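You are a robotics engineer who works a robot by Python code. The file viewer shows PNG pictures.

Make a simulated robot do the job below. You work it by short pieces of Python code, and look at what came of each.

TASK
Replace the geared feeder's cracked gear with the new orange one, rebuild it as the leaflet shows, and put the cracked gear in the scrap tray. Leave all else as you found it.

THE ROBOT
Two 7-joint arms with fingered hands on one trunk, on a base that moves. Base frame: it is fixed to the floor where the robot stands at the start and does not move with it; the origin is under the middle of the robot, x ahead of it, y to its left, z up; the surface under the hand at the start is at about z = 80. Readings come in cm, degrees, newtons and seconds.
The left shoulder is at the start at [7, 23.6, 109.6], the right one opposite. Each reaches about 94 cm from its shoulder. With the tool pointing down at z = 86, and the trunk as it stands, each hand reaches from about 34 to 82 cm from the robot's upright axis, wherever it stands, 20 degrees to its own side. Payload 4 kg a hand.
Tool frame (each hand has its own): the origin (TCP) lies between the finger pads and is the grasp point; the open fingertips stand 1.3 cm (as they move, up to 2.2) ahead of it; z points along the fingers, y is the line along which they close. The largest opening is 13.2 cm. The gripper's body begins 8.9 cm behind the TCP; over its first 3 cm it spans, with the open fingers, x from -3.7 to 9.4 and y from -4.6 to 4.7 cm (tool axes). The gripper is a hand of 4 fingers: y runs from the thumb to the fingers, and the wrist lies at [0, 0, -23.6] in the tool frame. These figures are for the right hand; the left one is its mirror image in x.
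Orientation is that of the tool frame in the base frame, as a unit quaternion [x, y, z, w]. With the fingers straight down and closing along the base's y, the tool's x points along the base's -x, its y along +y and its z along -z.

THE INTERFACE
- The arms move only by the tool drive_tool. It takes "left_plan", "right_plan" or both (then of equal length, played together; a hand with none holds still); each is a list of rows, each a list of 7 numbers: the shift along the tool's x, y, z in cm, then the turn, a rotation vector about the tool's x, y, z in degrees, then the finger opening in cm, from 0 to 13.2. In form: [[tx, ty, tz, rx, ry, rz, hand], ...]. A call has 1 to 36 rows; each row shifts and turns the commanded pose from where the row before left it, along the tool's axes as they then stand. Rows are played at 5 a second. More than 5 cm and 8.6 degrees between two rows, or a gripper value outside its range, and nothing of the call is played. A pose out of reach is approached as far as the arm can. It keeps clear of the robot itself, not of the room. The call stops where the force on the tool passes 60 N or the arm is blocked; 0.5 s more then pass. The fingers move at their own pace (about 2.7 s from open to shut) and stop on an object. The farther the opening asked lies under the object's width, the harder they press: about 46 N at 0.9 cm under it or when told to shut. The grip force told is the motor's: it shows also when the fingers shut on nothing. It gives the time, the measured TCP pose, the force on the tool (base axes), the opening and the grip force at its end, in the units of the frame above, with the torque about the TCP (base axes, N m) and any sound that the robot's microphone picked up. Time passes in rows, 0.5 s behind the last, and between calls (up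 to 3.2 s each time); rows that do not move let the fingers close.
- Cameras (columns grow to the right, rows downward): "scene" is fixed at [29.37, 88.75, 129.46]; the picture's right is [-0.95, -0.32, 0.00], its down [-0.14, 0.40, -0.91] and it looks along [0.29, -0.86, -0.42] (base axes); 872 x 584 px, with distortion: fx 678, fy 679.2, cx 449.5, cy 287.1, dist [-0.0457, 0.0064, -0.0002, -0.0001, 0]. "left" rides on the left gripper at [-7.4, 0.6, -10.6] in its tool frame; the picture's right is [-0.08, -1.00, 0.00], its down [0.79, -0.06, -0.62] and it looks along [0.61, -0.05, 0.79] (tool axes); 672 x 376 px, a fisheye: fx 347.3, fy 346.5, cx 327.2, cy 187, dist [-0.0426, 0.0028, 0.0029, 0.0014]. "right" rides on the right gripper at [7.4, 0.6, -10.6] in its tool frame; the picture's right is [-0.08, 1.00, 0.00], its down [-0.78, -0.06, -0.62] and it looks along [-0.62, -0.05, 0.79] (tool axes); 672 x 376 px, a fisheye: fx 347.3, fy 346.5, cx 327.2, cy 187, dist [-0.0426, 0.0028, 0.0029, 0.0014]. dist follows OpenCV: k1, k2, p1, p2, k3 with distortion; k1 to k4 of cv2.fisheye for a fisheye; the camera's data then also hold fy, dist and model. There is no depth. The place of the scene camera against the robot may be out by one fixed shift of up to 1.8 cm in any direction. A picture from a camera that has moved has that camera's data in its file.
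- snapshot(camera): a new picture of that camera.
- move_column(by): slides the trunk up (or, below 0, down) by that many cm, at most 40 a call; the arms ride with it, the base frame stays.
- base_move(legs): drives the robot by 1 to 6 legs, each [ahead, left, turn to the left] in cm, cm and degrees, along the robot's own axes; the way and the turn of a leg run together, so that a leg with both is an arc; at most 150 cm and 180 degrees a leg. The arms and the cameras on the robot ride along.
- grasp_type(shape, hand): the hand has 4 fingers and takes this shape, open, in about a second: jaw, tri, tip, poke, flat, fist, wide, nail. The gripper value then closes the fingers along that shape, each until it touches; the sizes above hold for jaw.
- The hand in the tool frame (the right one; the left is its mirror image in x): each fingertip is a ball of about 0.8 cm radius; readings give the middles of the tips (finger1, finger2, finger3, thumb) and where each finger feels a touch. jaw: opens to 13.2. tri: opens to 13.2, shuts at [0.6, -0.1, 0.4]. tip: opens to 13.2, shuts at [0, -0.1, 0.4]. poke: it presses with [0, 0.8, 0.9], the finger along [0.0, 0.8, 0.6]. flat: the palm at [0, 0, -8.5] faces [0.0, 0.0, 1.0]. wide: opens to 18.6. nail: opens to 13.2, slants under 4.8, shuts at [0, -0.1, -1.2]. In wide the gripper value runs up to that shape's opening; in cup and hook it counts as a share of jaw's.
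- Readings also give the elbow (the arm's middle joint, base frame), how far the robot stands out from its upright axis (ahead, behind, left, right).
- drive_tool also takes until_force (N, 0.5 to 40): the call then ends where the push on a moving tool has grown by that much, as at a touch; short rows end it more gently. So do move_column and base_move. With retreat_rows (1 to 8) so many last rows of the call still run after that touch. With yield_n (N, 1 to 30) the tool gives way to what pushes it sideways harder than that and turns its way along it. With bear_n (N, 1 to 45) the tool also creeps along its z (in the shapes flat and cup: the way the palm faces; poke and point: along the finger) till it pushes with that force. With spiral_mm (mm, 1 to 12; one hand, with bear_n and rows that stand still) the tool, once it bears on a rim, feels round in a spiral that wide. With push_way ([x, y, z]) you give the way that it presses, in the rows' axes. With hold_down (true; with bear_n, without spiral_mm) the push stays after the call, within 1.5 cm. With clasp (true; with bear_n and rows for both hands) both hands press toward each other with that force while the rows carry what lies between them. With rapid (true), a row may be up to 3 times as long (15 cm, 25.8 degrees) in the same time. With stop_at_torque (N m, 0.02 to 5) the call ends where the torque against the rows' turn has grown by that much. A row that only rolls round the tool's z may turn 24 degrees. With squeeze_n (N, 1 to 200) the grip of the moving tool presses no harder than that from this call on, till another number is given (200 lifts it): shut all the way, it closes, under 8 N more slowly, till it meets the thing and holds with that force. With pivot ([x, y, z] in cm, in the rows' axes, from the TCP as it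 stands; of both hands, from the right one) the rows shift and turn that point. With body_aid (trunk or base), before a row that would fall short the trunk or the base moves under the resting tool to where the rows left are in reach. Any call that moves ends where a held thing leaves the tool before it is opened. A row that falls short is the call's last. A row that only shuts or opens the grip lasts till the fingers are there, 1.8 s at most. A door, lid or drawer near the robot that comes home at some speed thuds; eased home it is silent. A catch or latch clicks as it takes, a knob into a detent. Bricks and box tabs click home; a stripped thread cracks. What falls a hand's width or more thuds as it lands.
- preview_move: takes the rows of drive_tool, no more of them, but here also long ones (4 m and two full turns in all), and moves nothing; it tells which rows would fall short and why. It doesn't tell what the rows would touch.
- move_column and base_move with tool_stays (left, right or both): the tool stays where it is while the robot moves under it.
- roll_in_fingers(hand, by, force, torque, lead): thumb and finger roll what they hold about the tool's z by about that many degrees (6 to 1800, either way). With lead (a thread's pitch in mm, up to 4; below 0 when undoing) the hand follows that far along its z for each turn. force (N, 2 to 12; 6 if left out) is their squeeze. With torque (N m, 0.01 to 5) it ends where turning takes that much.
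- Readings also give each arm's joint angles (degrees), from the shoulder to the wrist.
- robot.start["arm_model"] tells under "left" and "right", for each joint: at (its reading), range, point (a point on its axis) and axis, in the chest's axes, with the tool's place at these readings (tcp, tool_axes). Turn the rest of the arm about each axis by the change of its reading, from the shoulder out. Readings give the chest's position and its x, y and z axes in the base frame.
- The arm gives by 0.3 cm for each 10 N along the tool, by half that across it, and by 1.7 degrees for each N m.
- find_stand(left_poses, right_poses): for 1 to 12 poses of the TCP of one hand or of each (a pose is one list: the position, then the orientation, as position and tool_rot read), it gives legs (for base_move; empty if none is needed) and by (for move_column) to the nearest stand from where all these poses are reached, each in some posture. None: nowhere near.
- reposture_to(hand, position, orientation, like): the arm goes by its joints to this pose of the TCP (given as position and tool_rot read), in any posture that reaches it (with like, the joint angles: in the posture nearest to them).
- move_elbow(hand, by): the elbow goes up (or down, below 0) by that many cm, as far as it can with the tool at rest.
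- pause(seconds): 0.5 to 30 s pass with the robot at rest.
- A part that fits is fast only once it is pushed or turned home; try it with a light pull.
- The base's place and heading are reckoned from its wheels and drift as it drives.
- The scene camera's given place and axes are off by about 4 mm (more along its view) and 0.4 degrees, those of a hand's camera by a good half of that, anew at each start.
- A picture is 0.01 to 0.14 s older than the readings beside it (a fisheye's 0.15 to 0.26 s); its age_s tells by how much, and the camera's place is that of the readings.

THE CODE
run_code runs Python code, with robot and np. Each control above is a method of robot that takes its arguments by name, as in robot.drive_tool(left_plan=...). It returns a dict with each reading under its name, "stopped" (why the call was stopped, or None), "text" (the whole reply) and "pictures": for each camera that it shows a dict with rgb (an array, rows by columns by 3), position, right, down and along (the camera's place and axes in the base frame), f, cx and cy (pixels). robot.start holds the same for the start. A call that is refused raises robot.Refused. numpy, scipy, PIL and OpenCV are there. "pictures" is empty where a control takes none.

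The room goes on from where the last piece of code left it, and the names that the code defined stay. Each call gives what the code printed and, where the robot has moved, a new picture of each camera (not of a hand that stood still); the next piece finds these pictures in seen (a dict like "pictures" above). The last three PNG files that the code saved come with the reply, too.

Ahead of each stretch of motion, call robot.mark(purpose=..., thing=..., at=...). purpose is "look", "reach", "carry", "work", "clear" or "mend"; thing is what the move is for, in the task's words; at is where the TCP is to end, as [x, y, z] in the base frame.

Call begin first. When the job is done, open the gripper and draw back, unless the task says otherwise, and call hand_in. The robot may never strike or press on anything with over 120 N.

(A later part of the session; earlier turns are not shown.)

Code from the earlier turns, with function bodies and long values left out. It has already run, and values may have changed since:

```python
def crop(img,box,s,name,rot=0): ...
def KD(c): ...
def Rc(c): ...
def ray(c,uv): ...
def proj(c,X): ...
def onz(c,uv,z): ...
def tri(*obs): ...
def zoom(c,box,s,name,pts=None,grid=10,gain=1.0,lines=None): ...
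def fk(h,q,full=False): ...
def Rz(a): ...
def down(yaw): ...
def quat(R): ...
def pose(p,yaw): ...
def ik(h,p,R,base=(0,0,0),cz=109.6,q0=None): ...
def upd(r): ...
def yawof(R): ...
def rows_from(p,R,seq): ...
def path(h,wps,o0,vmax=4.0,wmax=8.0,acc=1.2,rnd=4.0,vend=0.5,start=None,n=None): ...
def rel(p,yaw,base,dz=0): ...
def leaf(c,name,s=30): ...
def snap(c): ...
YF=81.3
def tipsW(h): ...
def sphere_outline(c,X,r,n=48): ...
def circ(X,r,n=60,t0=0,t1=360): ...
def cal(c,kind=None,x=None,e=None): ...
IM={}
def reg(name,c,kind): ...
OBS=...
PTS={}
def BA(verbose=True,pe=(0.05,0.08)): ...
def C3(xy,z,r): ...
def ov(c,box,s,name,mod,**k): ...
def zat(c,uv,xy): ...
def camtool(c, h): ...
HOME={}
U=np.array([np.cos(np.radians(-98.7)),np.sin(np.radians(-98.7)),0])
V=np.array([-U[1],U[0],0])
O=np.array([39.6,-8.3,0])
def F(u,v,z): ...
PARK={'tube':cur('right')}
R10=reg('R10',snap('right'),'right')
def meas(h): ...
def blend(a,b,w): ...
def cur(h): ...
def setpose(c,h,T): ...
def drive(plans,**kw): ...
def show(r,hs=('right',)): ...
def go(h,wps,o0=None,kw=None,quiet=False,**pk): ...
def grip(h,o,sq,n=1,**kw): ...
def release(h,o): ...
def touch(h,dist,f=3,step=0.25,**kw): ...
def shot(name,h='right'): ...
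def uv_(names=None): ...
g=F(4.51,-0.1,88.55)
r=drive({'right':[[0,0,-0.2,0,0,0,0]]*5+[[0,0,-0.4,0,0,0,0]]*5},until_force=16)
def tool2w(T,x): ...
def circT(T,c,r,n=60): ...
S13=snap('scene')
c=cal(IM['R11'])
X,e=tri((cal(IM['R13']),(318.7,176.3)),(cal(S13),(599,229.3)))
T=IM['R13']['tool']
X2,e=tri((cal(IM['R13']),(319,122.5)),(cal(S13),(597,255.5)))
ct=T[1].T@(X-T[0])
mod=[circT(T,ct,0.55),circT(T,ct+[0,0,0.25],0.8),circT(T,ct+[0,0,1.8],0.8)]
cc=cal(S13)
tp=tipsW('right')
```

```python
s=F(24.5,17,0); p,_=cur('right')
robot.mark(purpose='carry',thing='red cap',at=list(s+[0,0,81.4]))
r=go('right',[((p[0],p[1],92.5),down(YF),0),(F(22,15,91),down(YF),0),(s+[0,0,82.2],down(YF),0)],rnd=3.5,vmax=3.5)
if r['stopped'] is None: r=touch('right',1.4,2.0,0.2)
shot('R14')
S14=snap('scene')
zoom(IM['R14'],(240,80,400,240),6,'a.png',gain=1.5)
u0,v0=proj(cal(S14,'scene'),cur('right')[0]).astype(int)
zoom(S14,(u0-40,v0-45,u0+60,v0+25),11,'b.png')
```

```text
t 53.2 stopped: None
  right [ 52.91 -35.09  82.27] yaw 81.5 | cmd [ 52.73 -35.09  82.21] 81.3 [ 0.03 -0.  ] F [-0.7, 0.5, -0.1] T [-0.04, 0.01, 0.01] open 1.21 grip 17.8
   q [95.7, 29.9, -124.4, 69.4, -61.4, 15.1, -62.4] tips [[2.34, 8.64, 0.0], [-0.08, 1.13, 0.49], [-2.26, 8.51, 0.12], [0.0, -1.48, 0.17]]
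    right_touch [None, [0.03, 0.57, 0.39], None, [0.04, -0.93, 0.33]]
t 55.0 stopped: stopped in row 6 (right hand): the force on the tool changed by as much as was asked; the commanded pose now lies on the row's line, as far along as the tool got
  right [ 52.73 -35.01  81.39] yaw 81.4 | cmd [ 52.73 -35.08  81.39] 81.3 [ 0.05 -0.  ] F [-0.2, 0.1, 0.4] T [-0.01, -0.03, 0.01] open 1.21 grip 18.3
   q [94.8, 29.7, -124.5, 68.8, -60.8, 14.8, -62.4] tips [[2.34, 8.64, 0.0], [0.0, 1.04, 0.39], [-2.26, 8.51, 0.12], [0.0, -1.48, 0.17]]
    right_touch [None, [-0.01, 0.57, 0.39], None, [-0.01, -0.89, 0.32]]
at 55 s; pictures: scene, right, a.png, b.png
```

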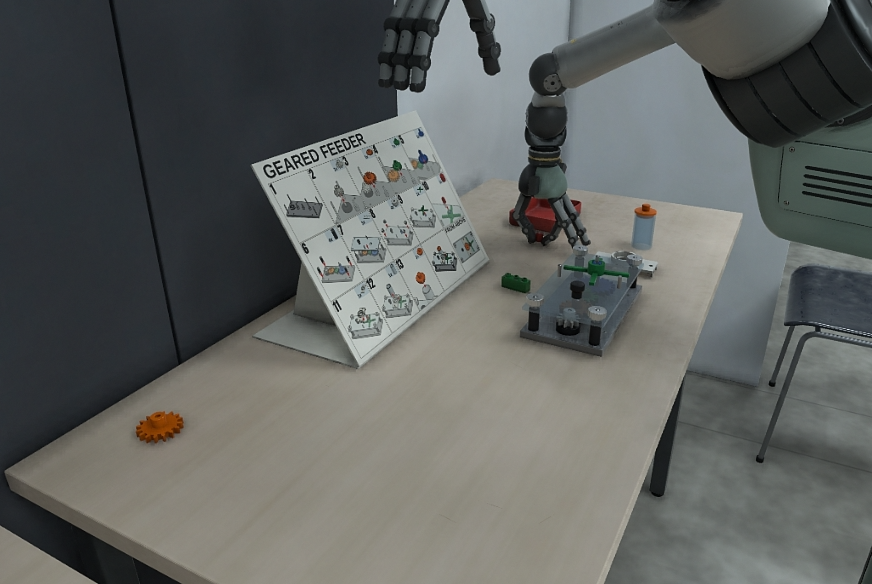

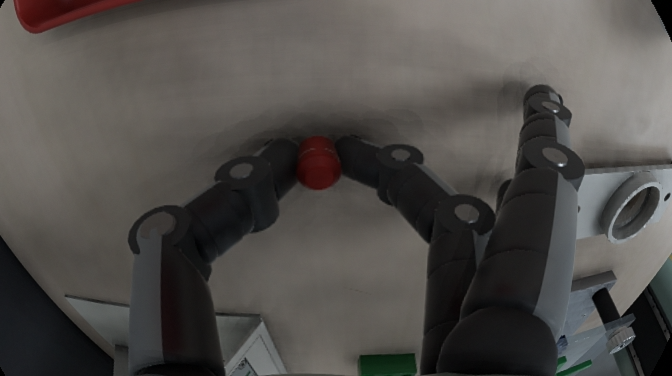

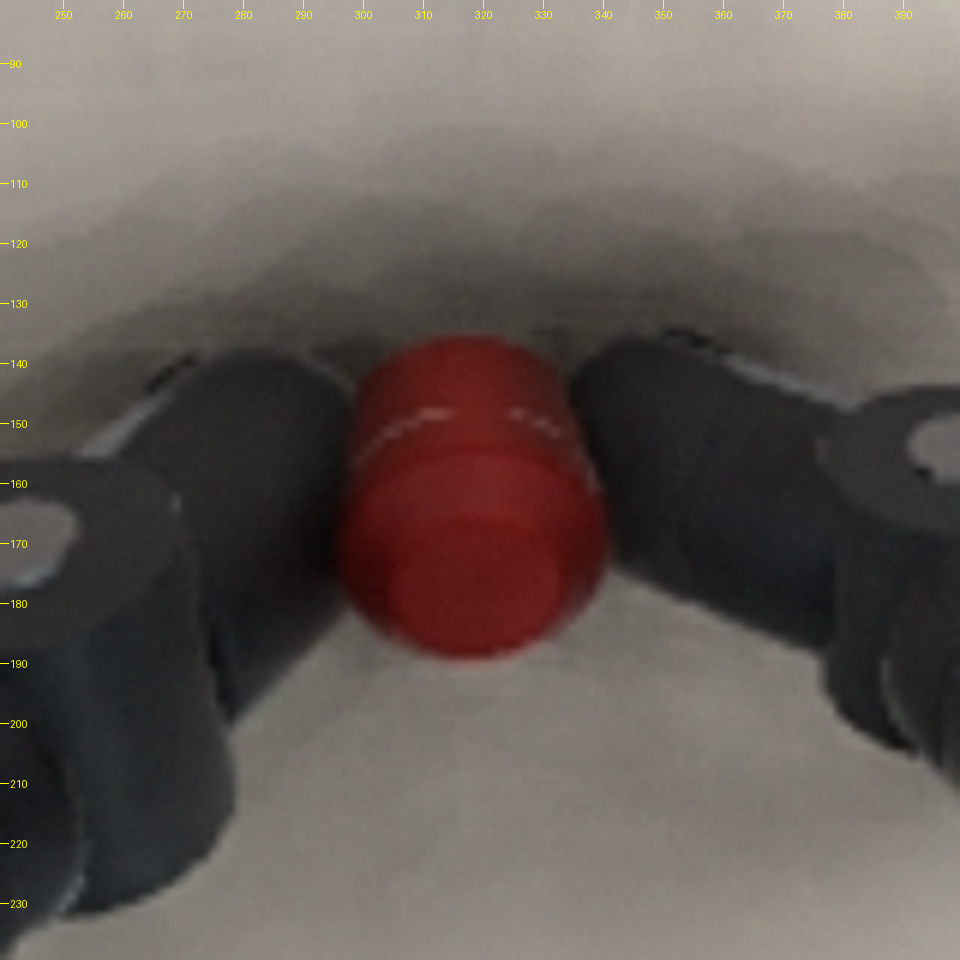

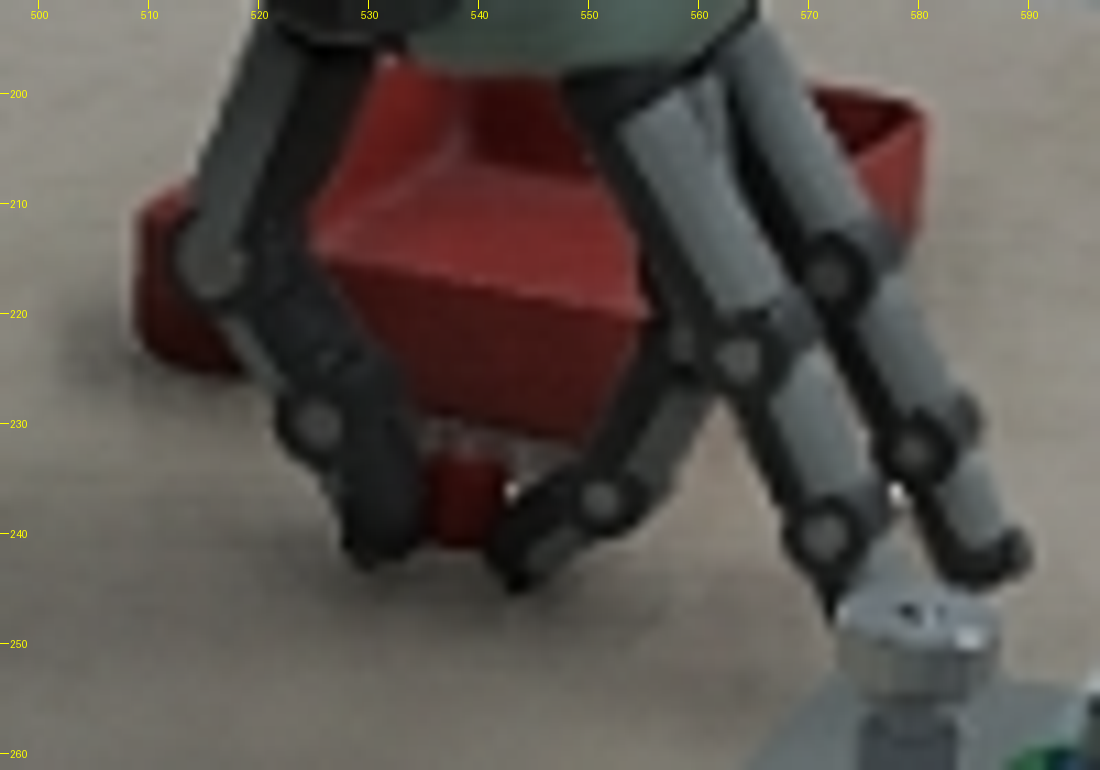

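```python
PARK['cap']=cur('right')
robot.mark(purpose='clear',thing='red cap',at=list(PARK['cap'][0]))
r=drive({'right':[[0,0,-0.05,0,0,0,3.2],[0,0,0,0,0,0,3.2]]}); show(r)
shot('RC')
zoom(IM['RC'],(240,80,400,240),6,'a.png',gain=1.5)
zoom(snap('scene'),(u0-40,v0-45,u0+60,v0+25),11,'b.png')
```

```text
t 56.9 stopped: None
  right [ 52.8  -35.07  81.47] yaw 81.4 | cmd [ 52.74 -35.08  81.45] 81.4 [ 0.07 -0.01] F [-1.3, -0.3, 2.2] T [0.0, 0.04, -0.01] open 3.36 grip 0.0
   q [94.8, 29.7, -124.5, 68.8, -60.9, 14.9, -62.4] tips [[2.28, 9.98, -1.07], [0.04, 2.42, 0.46], [-2.29, 9.79, -0.84], [-0.01, -2.72, 0.34]]
    right_touch [None, [0.04, 2.43, 1.49], None, None]
at 57 s; pictures: scene, right, a.png, b.png
```

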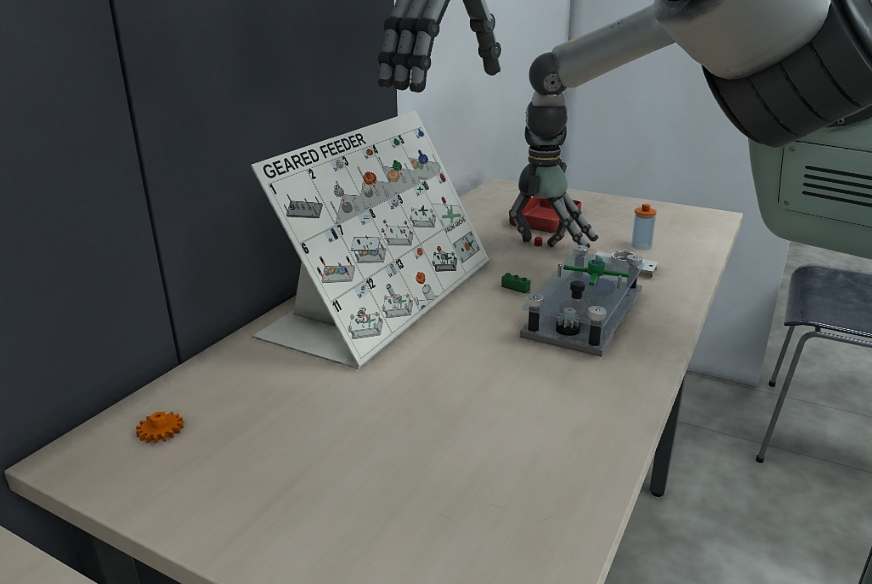

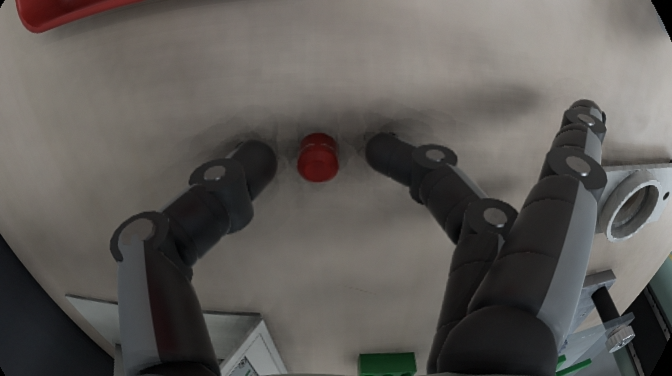

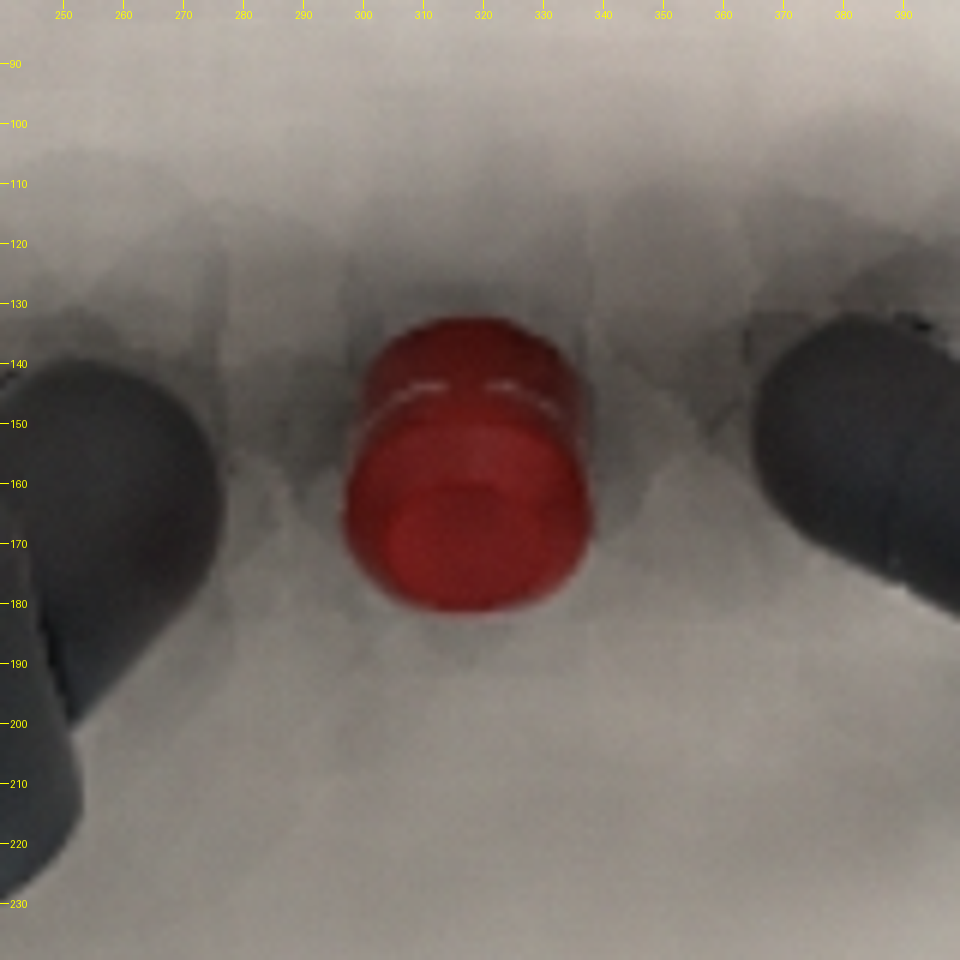

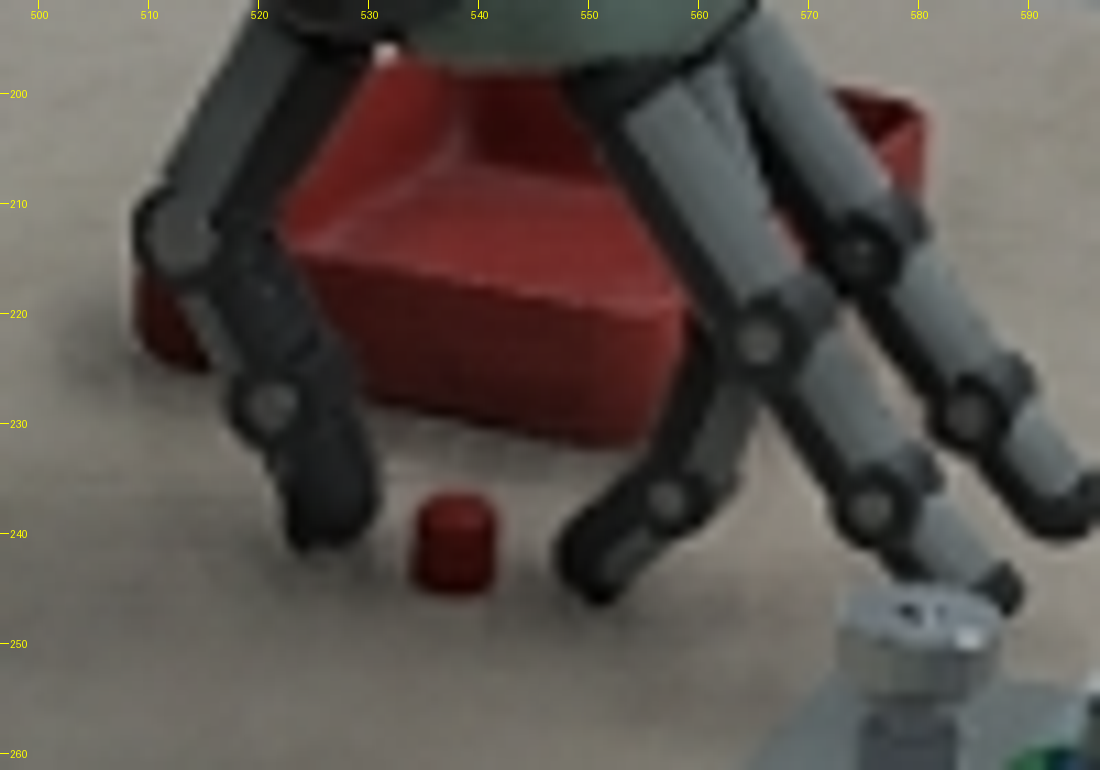

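```python
zoom(IM['R13'],(215,0,435,225),5.5,'a.png',gain=1.3)
zoom(IM['R11'],(200,0,445,335),3.6,'b.png',gain=1.3)
for n,a,b in [('sq1',(301,102),(296.5,130.7)),('sq2',(331,95),(331,123.3))]:
    X,e=tri((cal(IM['R13']),a),(cal(IM['R11']),b)); print(n,X,e)
for z in (86.8,87.0):
    Q=onz(cal(IM['R13']),[(301,102),(331,95),(337.5,121.3),(308.3,127.7)],z); print(Q,Q.mean(0),[np.degrees(np.arctan2(*(Q[(i+1)%4]-Q[i])[1::-1])) for i in range(4)],np.linalg.norm(Q[1]-Q[0]))
Q=onz(cal(R10),[(233,110.5),(410,70),(338.5,163.7)],85.75); print(Q,np.degrees(np.arctan2(*(Q[0]-Q[1])[1::-1])),(Q[0]+Q[1])/2)
```

```text
sq1 [ 39.94 -12.97  85.92] [array([0.5, 0.1]), array([-0.6, -0.1])]
sq2 [ 38.35 -13.15  86.27] [array([ 0.2, -0. ]), array([-0.2,  0. ])]
[[ 39.81 -13.34  86.8 ]
 [ 38.31 -13.37  86.8 ]
 [ 38.31 -11.89  86.8 ]
 [ 39.82 -11.87  86.8 ]] [ 39.06 -12.62  86.8 ] [np.float64(-178.94824087241454), np.float64(89.93369998045863), np.float64(0.8740686205376842), np.float64(-90.62471438647641)] 1.4946551995374042
[[ 39.77 -13.42  87.  ]
 [ 38.3  -13.45  87.  ]
 [ 38.3  -11.99  87.  ]
 [ 39.79 -11.97  87.  ]] [ 39.04 -12.71  87.  ] [np.float64(-178.94824087241452), np.float64(89.93369998045894), np.float64(0.8740686205376385), np.float64(-90.62471438647641)] 1.4752906918041522
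[[ 44.06 -12.76  85.75]
 [ 33.76 -12.89  85.75]
 [ 38.91  -7.64  85.75]] 0.6858475735136227 [ 38.91 -12.82  85.75]
at 57 s; pictures: a.png, b.png
```

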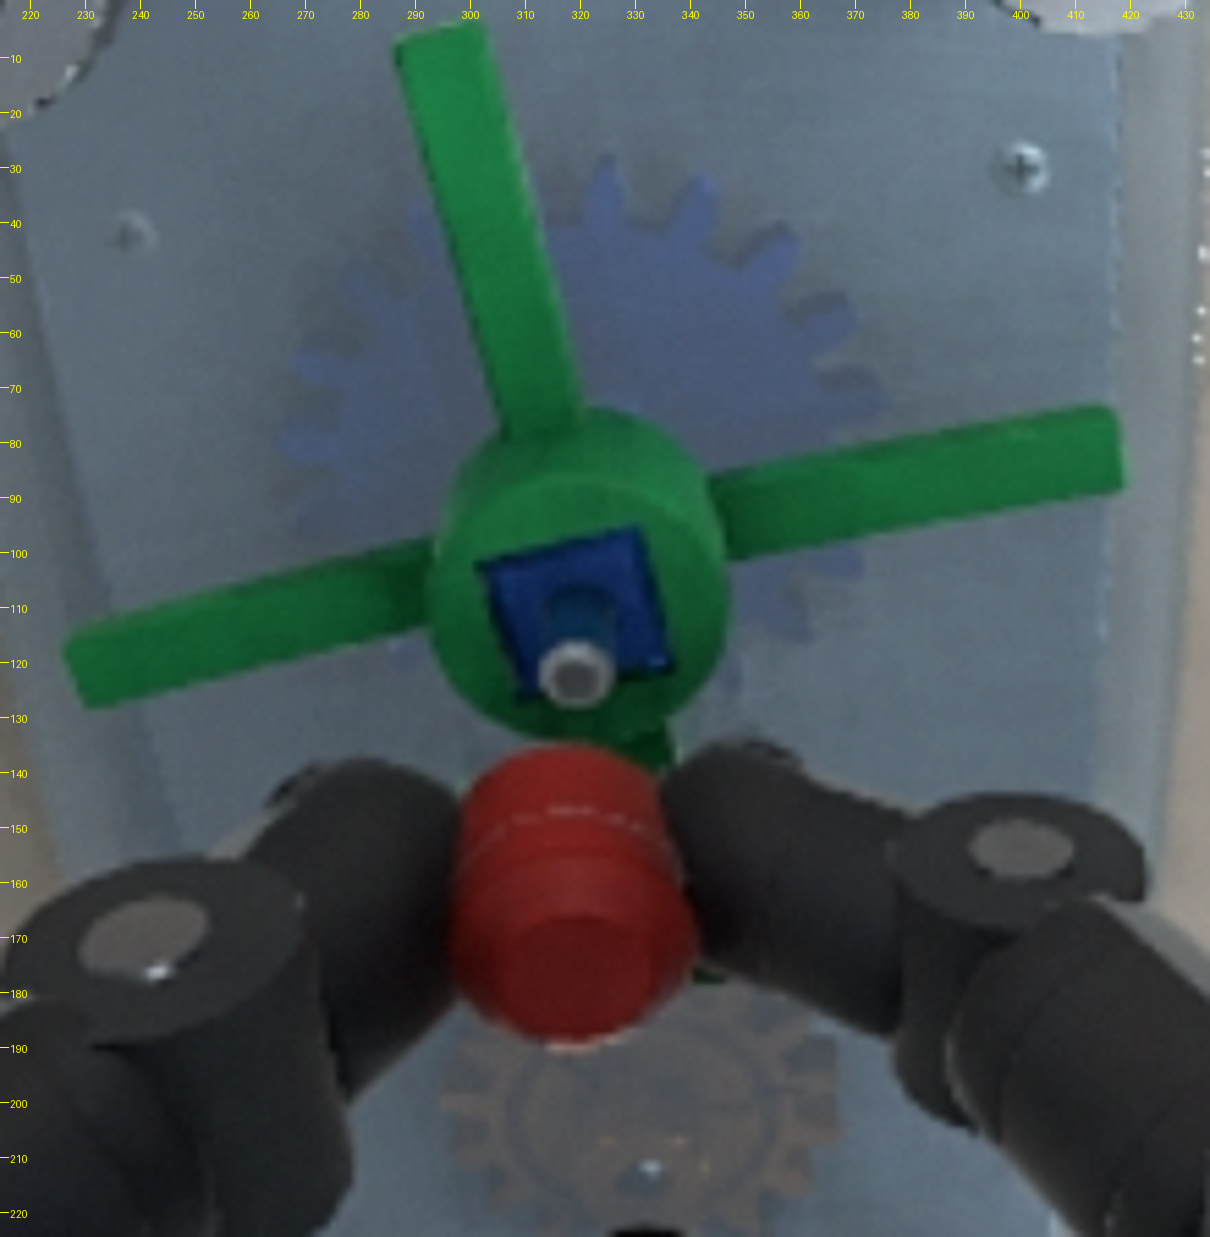

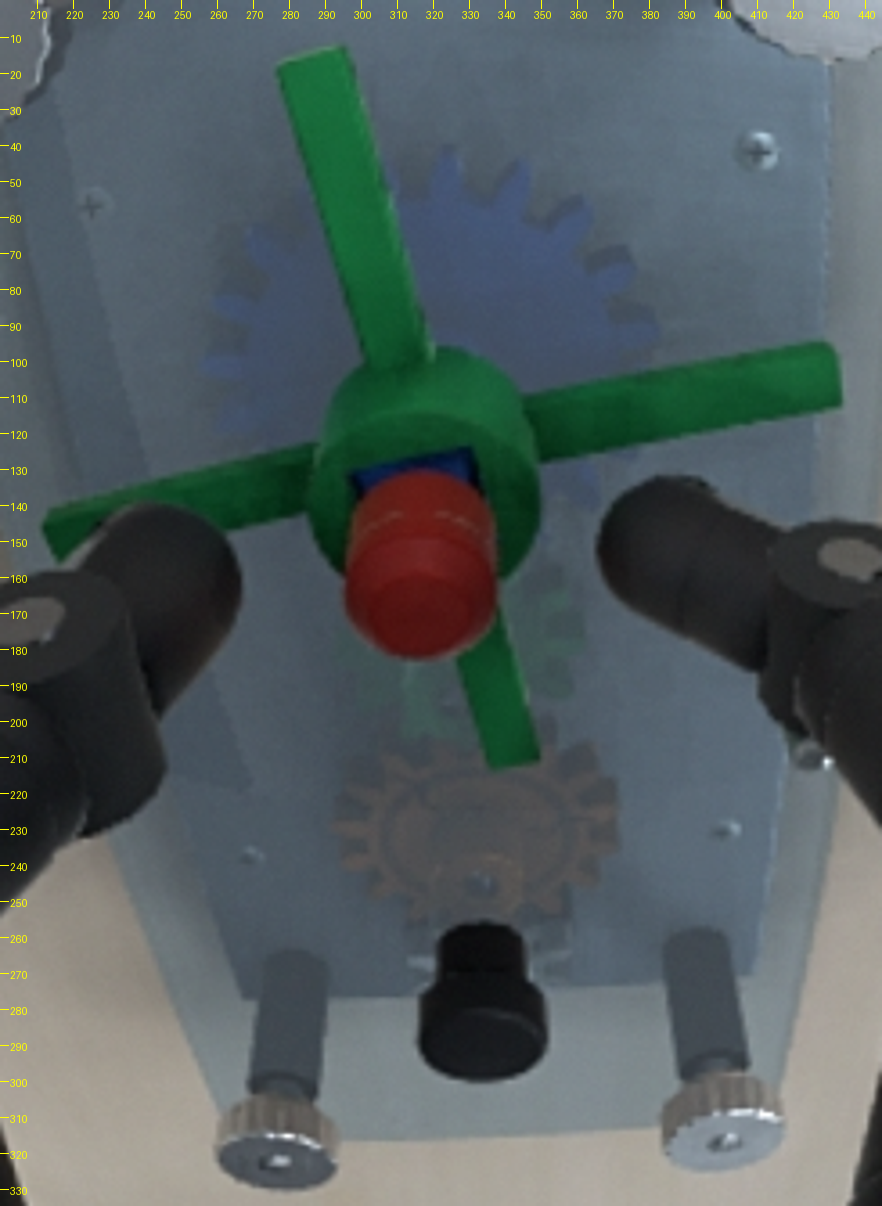

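```python
def tcp_for(xy,z,yaw,off=(0,-0.12)):
    R=down(yaw); return np.array([xy[0],xy[1],z])-R@np.array([off[0],off[1],0])
HUB=np.array([38.92,-12.77]); YR=45.5
p,_=cur('right'); g=tcp_for(HUB,86.8,YR)
robot.mark(purpose='reach',thing='green rotor',at=list(g))
r=go('right',[((p[0],p[1],90.5),down(YF),3.6),(g+[1.2,-2,5],down(YR+4),4.4),(g+[0,0,3.0],down(YR),4.4)],rnd=4)
c=shot('R15')
mod=[C3(HUB,87.0,1.35),C3(HUB,88.22,0.3)]+[C3(PTS[k],86.61,1.2) for k in 'ABCD']+[C3(PTS[k],PTS[k][2],0.25) for k in ('dowF','dowN')]+[C3(PTS['knob'],87.38,1.0)]
ov(c,(150,0,550,330),3.3,'a.png',mod,gain=1.3)
```

```text
t 59.7 stopped: None
  right [ 38.77 -12.62  89.83] yaw 45.3 | cmd [ 38.82 -12.67  89.8 ] 45.5 [ 0.02 -0.01] F [-0.4, 0.8, 0.4] T [0.01, 0.01, 0.01] open 4.25 grip 0.0
   q [104.7, 32.2, -113.8, 124.1, -70.0, 1.4, 21.6] tips [[2.28, 9.98, -1.07], [-0.1, 2.86, 0.61], [-2.29, 9.79, -0.84], [0.0, -3.13, 0.42]]
at 60 s; pictures: scene, right, a.png
```

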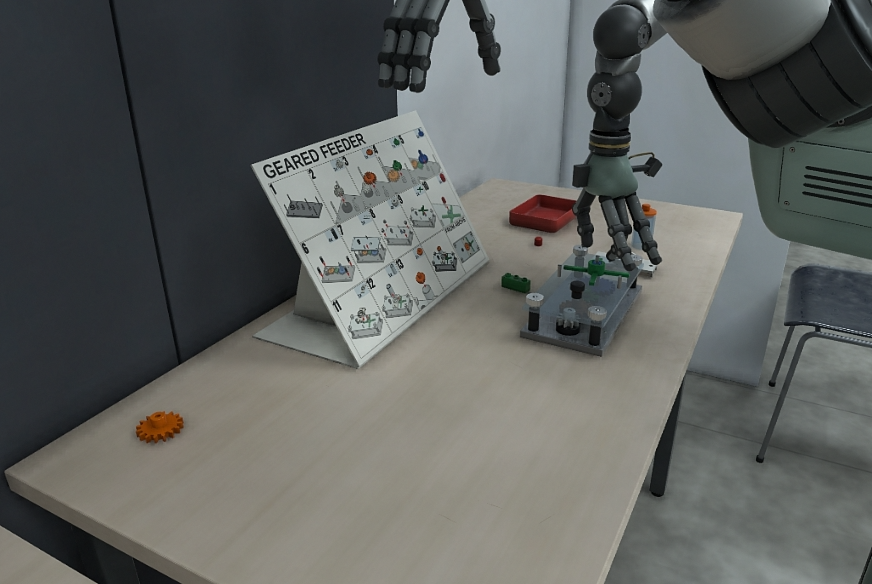

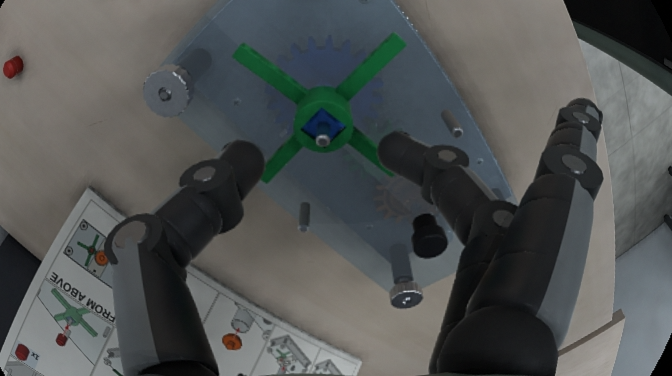

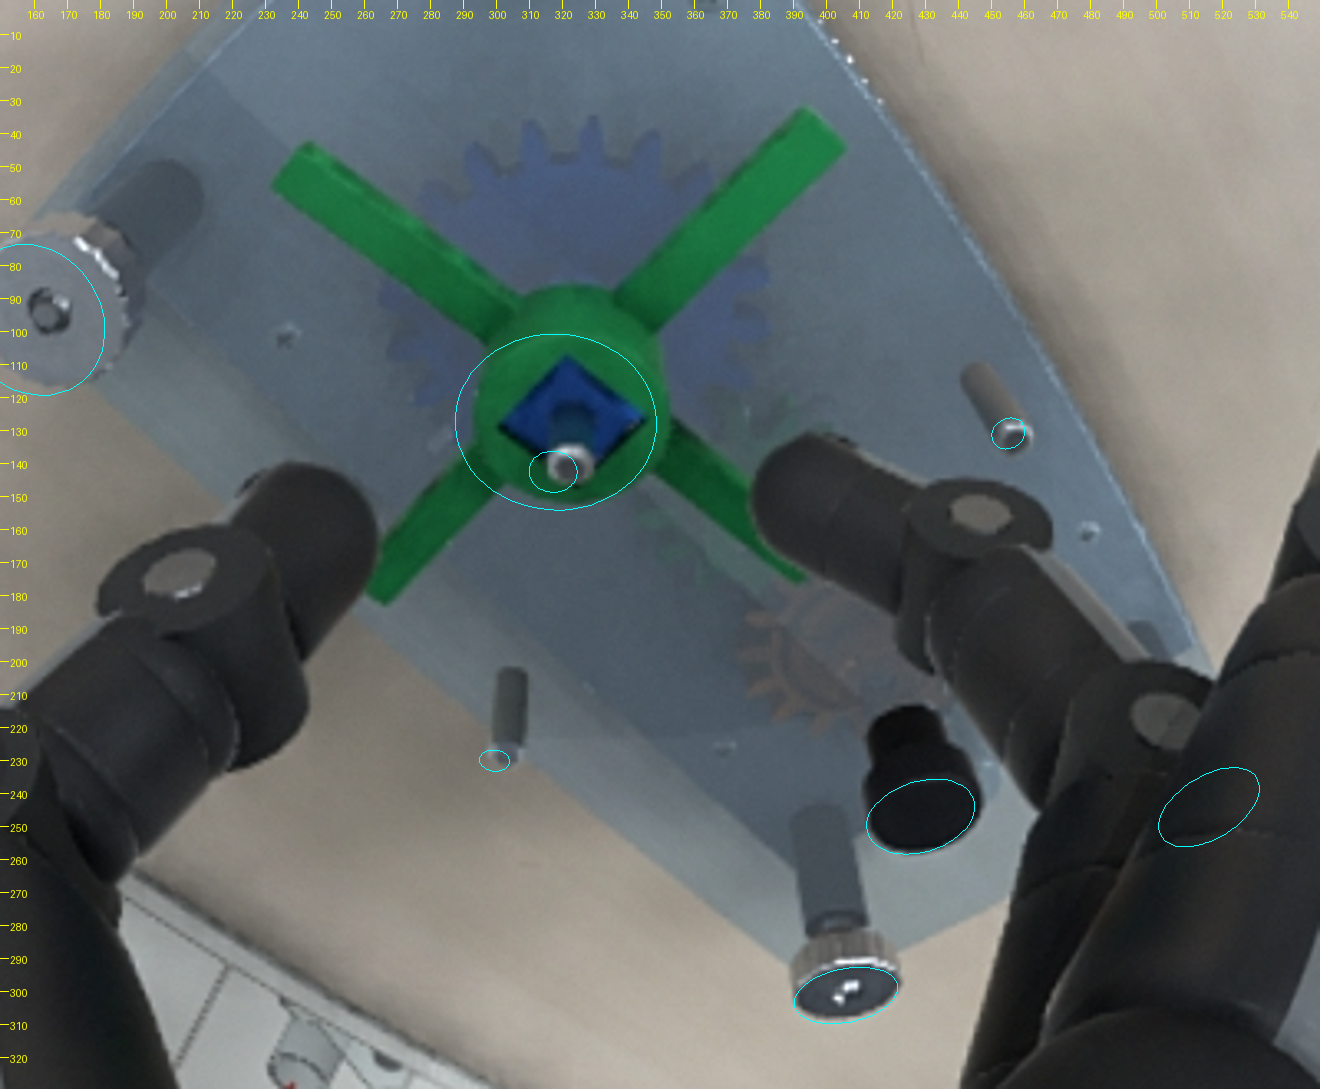

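```python
OBS['A'].update({'R15':(406.5,299.7),'R11':(277,322),'R13':(279.7,289.3)})
OBS['B'].update({'R11':(401,316.7),'R13':(395.7,283)})
OBS['C'].update({'R15':(164.2,94)})
OBS['dowF']['R15']=(303,229); OBS['dowN']['R15']=(456.5,132.3)
OBS['knob'].update({'R15':(430.3,246.7),'R11':(333.7,290)})
OBS['scrC'].update({'R15':(236.3,101.5),'R11':(225.3,56.3),'R13':(238.3,42.7)})
OBS['scrD'].update({'R11':(410,41.5),'R13':(400.3,30.2)})
OBS['scrB'].update({'R15':(479,160.5),'R11':(401,230)}); OBS['scrA'].update({'R15':(369,226),'R11':(269,237)})
OBS['axle']['R11']=(333.7,245.7)
OBS['axtop']={'R15':(321.8,140.8),'R13':(319,122.5),'S':(597,255.5)}
OBS['cap']['R11']=(315.6,171)
zoom(IM['R13'],(250,215,430,310),7,'a.png',gain=1.3)
BA(pe=(0.06,0.1)); uv_()
for k in IM:
    if 'err' in IM[k]: print(k,IM[k]['err'])
```

```text
R2 rms 0.32 []
R3 rms 0.30 []
   known R3 [ 2.  -0.4]
   known R3 [ 2.9 -0.9]
   known R3 [ 2.  -0.2]
   known R3 [-2.6  1.1]
L1 rms 0.41 []
R6 rms 0.52 []
R7 rms 0.17 []
R8 rms 0.34 []
R10 rms 0.30 []
R11 rms 0.36 []
R13 rms 0.45 []
R15 rms 0.47 []
S rms 0.30 []
   known S [0.2 0.8]
   known S [-0.1  0.1]
{'right': array([ 0.24,  0.2 ,  0.04, -0.07, -0.01, -0.14]), 'left': array([-0.04, -0.07, -0.08,  0.08, -0.02, -0.02]), 'scene': array([ 0.27,  0.14,  0.33, -0.13, -0.02,  0.12])}
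A [45.75  1.56 86.54]
B [36.69  2.93 86.56]
C [ 42.5  -19.5   86.52]
D [ 33.44 -18.13  86.54]
dowF [44.26 -9.53 87.21]
dowN [34.78 -8.06 87.15]
lidknob [39.51 -8.8  95.07]
br1 [ 44.67 -11.99  86.54]
br2 [ 33.69 -10.4   86.68]
br3 [45.4  -7.23 86.53]
br4 [34.39 -5.63 86.59]
cap [ 38.95 -12.7   88.95]
armF [ 44.12 -12.68  85.69]
scrB [35.67 -0.78 81.32]
knob [40.43 -3.   87.36]
scrD [ 33.64 -14.6   81.5 ]
scrC [ 43.52 -16.    81.01]
scrA [45.52 -2.24 81.21]
axle [40.19 -4.06 84.76]
axtop [ 38.95 -12.66  88.13]
A u -10.68 v 4.58 z 86.54
B u -10.66 v -4.58 z 86.56
C u 10.63 v 4.56 z 86.52
D u 10.65 v -4.60 z 86.54
dowF u 0.51 v 4.79 z 87.21
dowN u 0.49 v -4.80 z 87.15
lidknob u 0.51 v -0.01 z 95.07
br1 u 2.88 v 5.57 z 86.54
br2 u 2.97 v -5.53 z 86.68
br3 u -1.94 v 5.58 z 86.53
br4 u -1.85 v -5.56 z 86.59
cap u 4.45 v 0.02 z 88.95
armF u 3.64 v 5.13 z 85.69
scrB u -6.83 v -5.02 z 81.32
knob u -5.36 v 0.02 z 87.36
scrD u 7.13 v -4.93 z 81.50
scrC u 7.02 v 5.04 z 81.01
scrA u -6.89 v 4.94 z 81.21
axle u -4.28 v -0.06 z 84.76
axtop u 4.41 v 0.02 z 88.13
R2 [-0.04 -0.02 -0.    0.09 -0.06  0.01]
R3 [-0.01  0.01  0.01 -0.02 -0.05 -0.04]
L1 [-0.01 -0.01 -0.01  0.02 -0.01 -0.01]
R6 [ 0.06  0.12  0.06 -0.12  0.11  0.03]
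R7 [-0.01 -0.03 -0.03  0.01  0.03 -0.02]
R8 [-0.   -0.14  0.05  0.13 -0.   -0.01]
R10 [ 0.    0.07  0.07  0.03  0.   -0.02]
R11 [ 0.07 -0.02 -0.01 -0.03 -0.06  0.13]
R13 [ 0.07 -0.02 -0.05 -0.05  0.04  0.04]
R15 [-0.11  0.04 -0.1  -0.05  0.01 -0.17]
at 60 s; pictures: a.png
```

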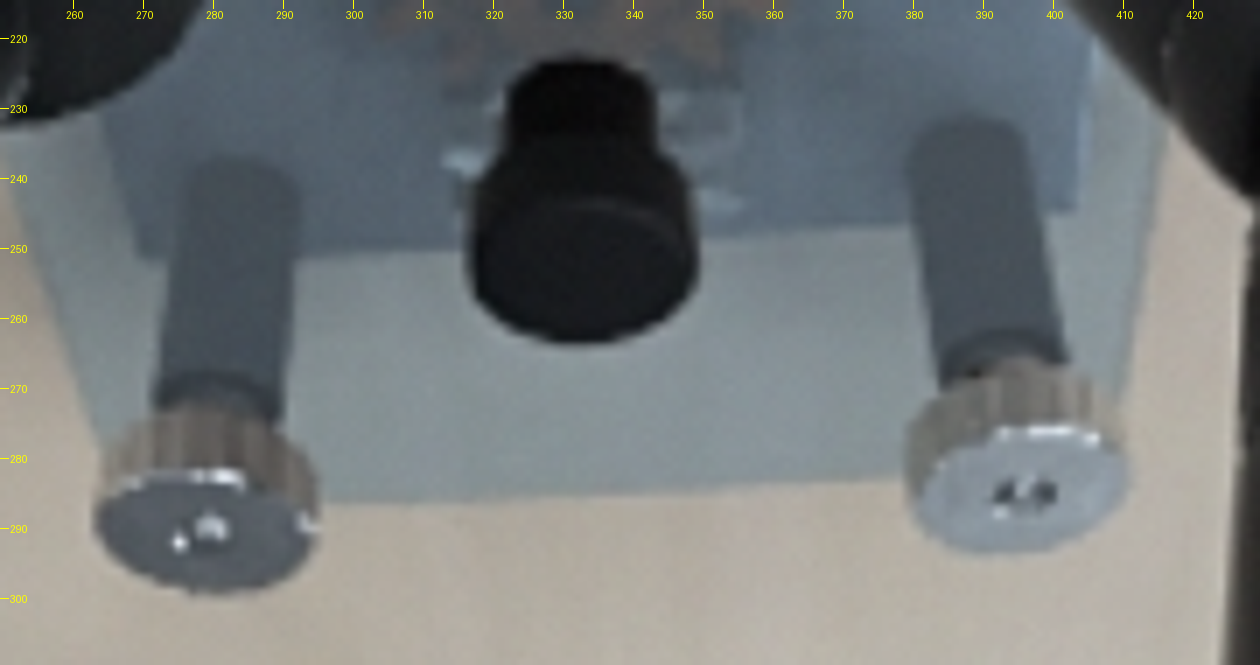

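```python
OBS['B']['R13']=(395.8,285)
def calT(c): return cal(c,e=np.zeros(6))
def intool(c,uv,z):
    T=c['tool']; return (onz(calT(c),uv,z)-T[0])@T[1]
d=intool(IM['R15'],(321.8,140.8),88.15); print(d, intool(IM['R15'],(322.8,126.7),86.95))
p,R=cur('right'); g=p+R@np.array([d[0],d[1]+0.12,0]); g[2]=86.8; print(g)
robot.mark(purpose='reach',thing='green rotor',at=list(g))
r=go('right',[(g,down(YR),4.0)],kw=dict(until_force=3))
shot('R16')
if r['stopped'] is None:
    r=grip('right',0,14,n=3)
    shot('R17')
    zoom(IM['R17'],(190,20,450,260),4.5,'a.png',gain=1.5)
    zoom(snap('scene'),(540,200,670,310),9,'b.png')
```

```text
[-0.02  0.03  1.65] [-0.    0.06  2.85]
[ 38.73 -12.56  86.8 ]
t 61.4 stopped: None
  right [ 38.79 -12.52  86.87] yaw 45.3 | cmd [ 38.74 -12.55  86.81] 45.5 [-0.  0.] F [-0.1, -0.1, 1.3] T [0.03, -0.02, 0.01] open 4.02 grip 0.0
   q [101.0, 31.3, -115.5, 122.3, -68.3, -2.5, 20.4] tips [[2.28, 9.98, -1.07], [-0.1, 2.86, 0.61], [-2.32, 10.07, -1.06], [0.01, -3.02, 0.46]]
t 63.3 stopped: None
  right [ 38.83 -12.52  86.88] yaw 45.3 | cmd [ 38.74 -12.55  86.81] 45.5 [-0.  0.] F [-0.3, -0.1, 0.1] T [0.04, 0.04, 0.01] open 2.44 grip 6.4
   q [101.0, 31.4, -115.5, 122.3, -68.3, -2.4, 20.3] tips [[2.32, 8.46, 0.08], [0.04, 1.64, 0.44], [-2.32, 8.77, -0.1], [-0.02, -2.22, 0.32]]
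    right_mean force [0.22, -0.57, 0.05]
    right_touch [None, [-0.15, 1.14, 0.73], None, [0.3, -1.6, 0.4]]
at 63 s; pictures: scene, right, a.png, b.png
```

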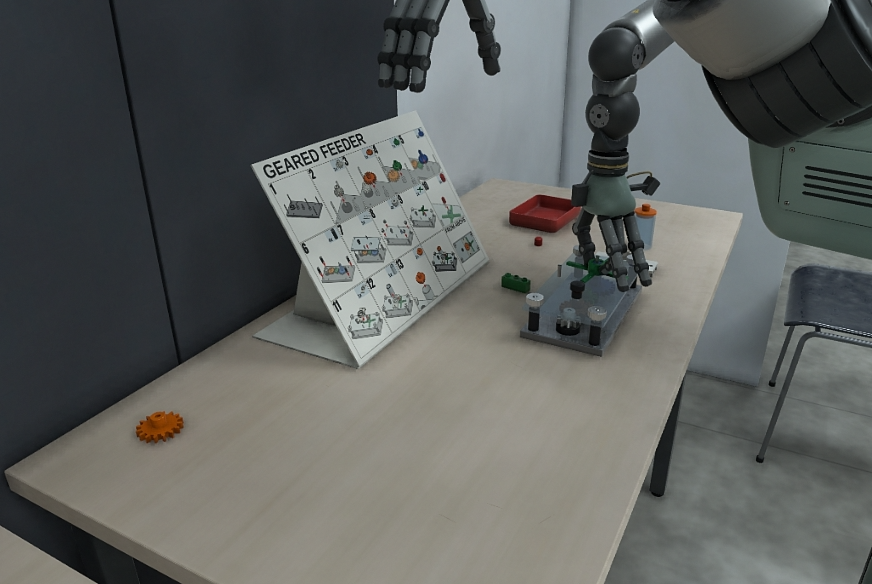

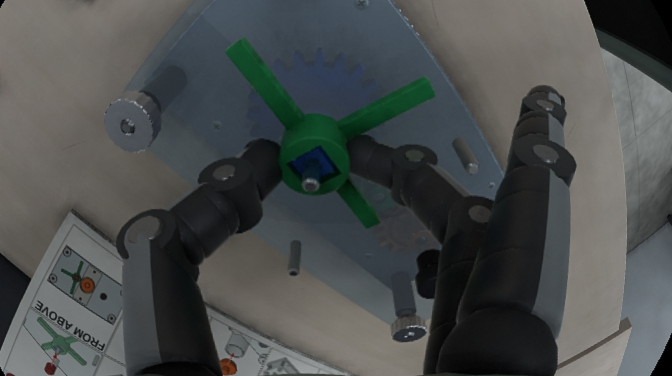

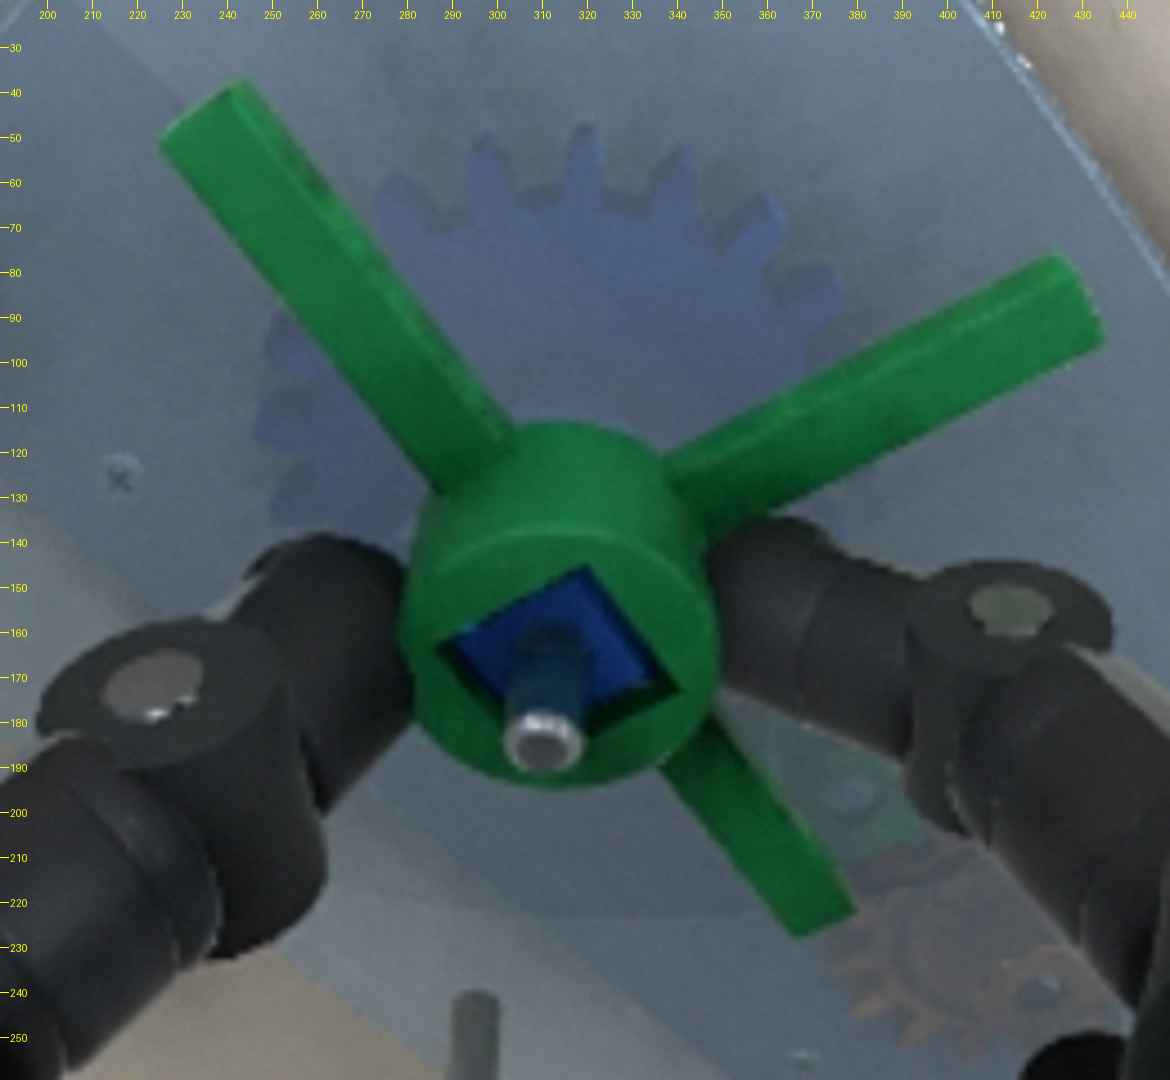

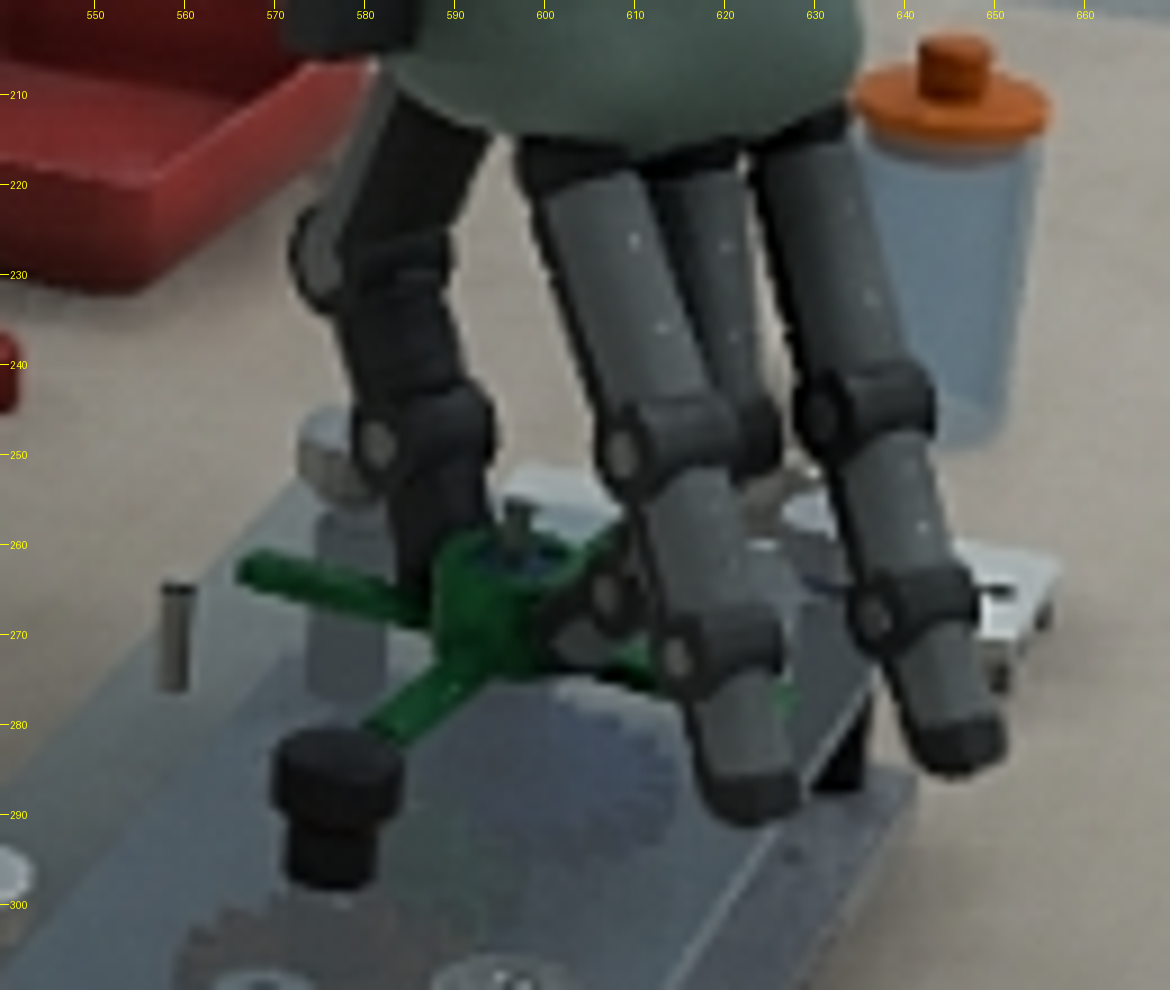

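```python
zoom(IM['R16'],(190,20,450,260),4.5,'a.png',gain=1.5)
r=upd(robot.pause(seconds=0.5)); show(r)
shot('R18'); zoom(IM['R18'],(190,20,450,260),4.5,'b.png',gain=1.5)
print(intool(IM['R18'],(310.3,185.5),88.15),intool(IM['R18'],(313.5,167),87.0))
```

```text
t 63.8 stopped: None
  right [ 38.83 -12.54  86.84] yaw 45.3 | cmd [ 38.74 -12.55  86.81] 45.5 [-0.  0.] F [0.0, 0.4, 1.3] T [0.04, 0.0, -0.02] open 2.43 grip 6.9
   q [101.0, 31.4, -115.5, 122.3, -68.3, -2.5, 20.2] tips [[2.24, 8.37, 0.22], [0.04, 1.64, 0.44], [-2.28, 8.03, 0.28], [-0.02, -2.22, 0.32]]
    right_mean force [0.82, -0.14, 0.46]
    right_touch [None, [-0.01, 1.2, 0.62], None, [0.17, -1.64, 0.34]]
[-0.02 -0.32 -1.33] [-0.05 -0.25 -0.18]
at 64 s; pictures: scene, a.png, b.png
```

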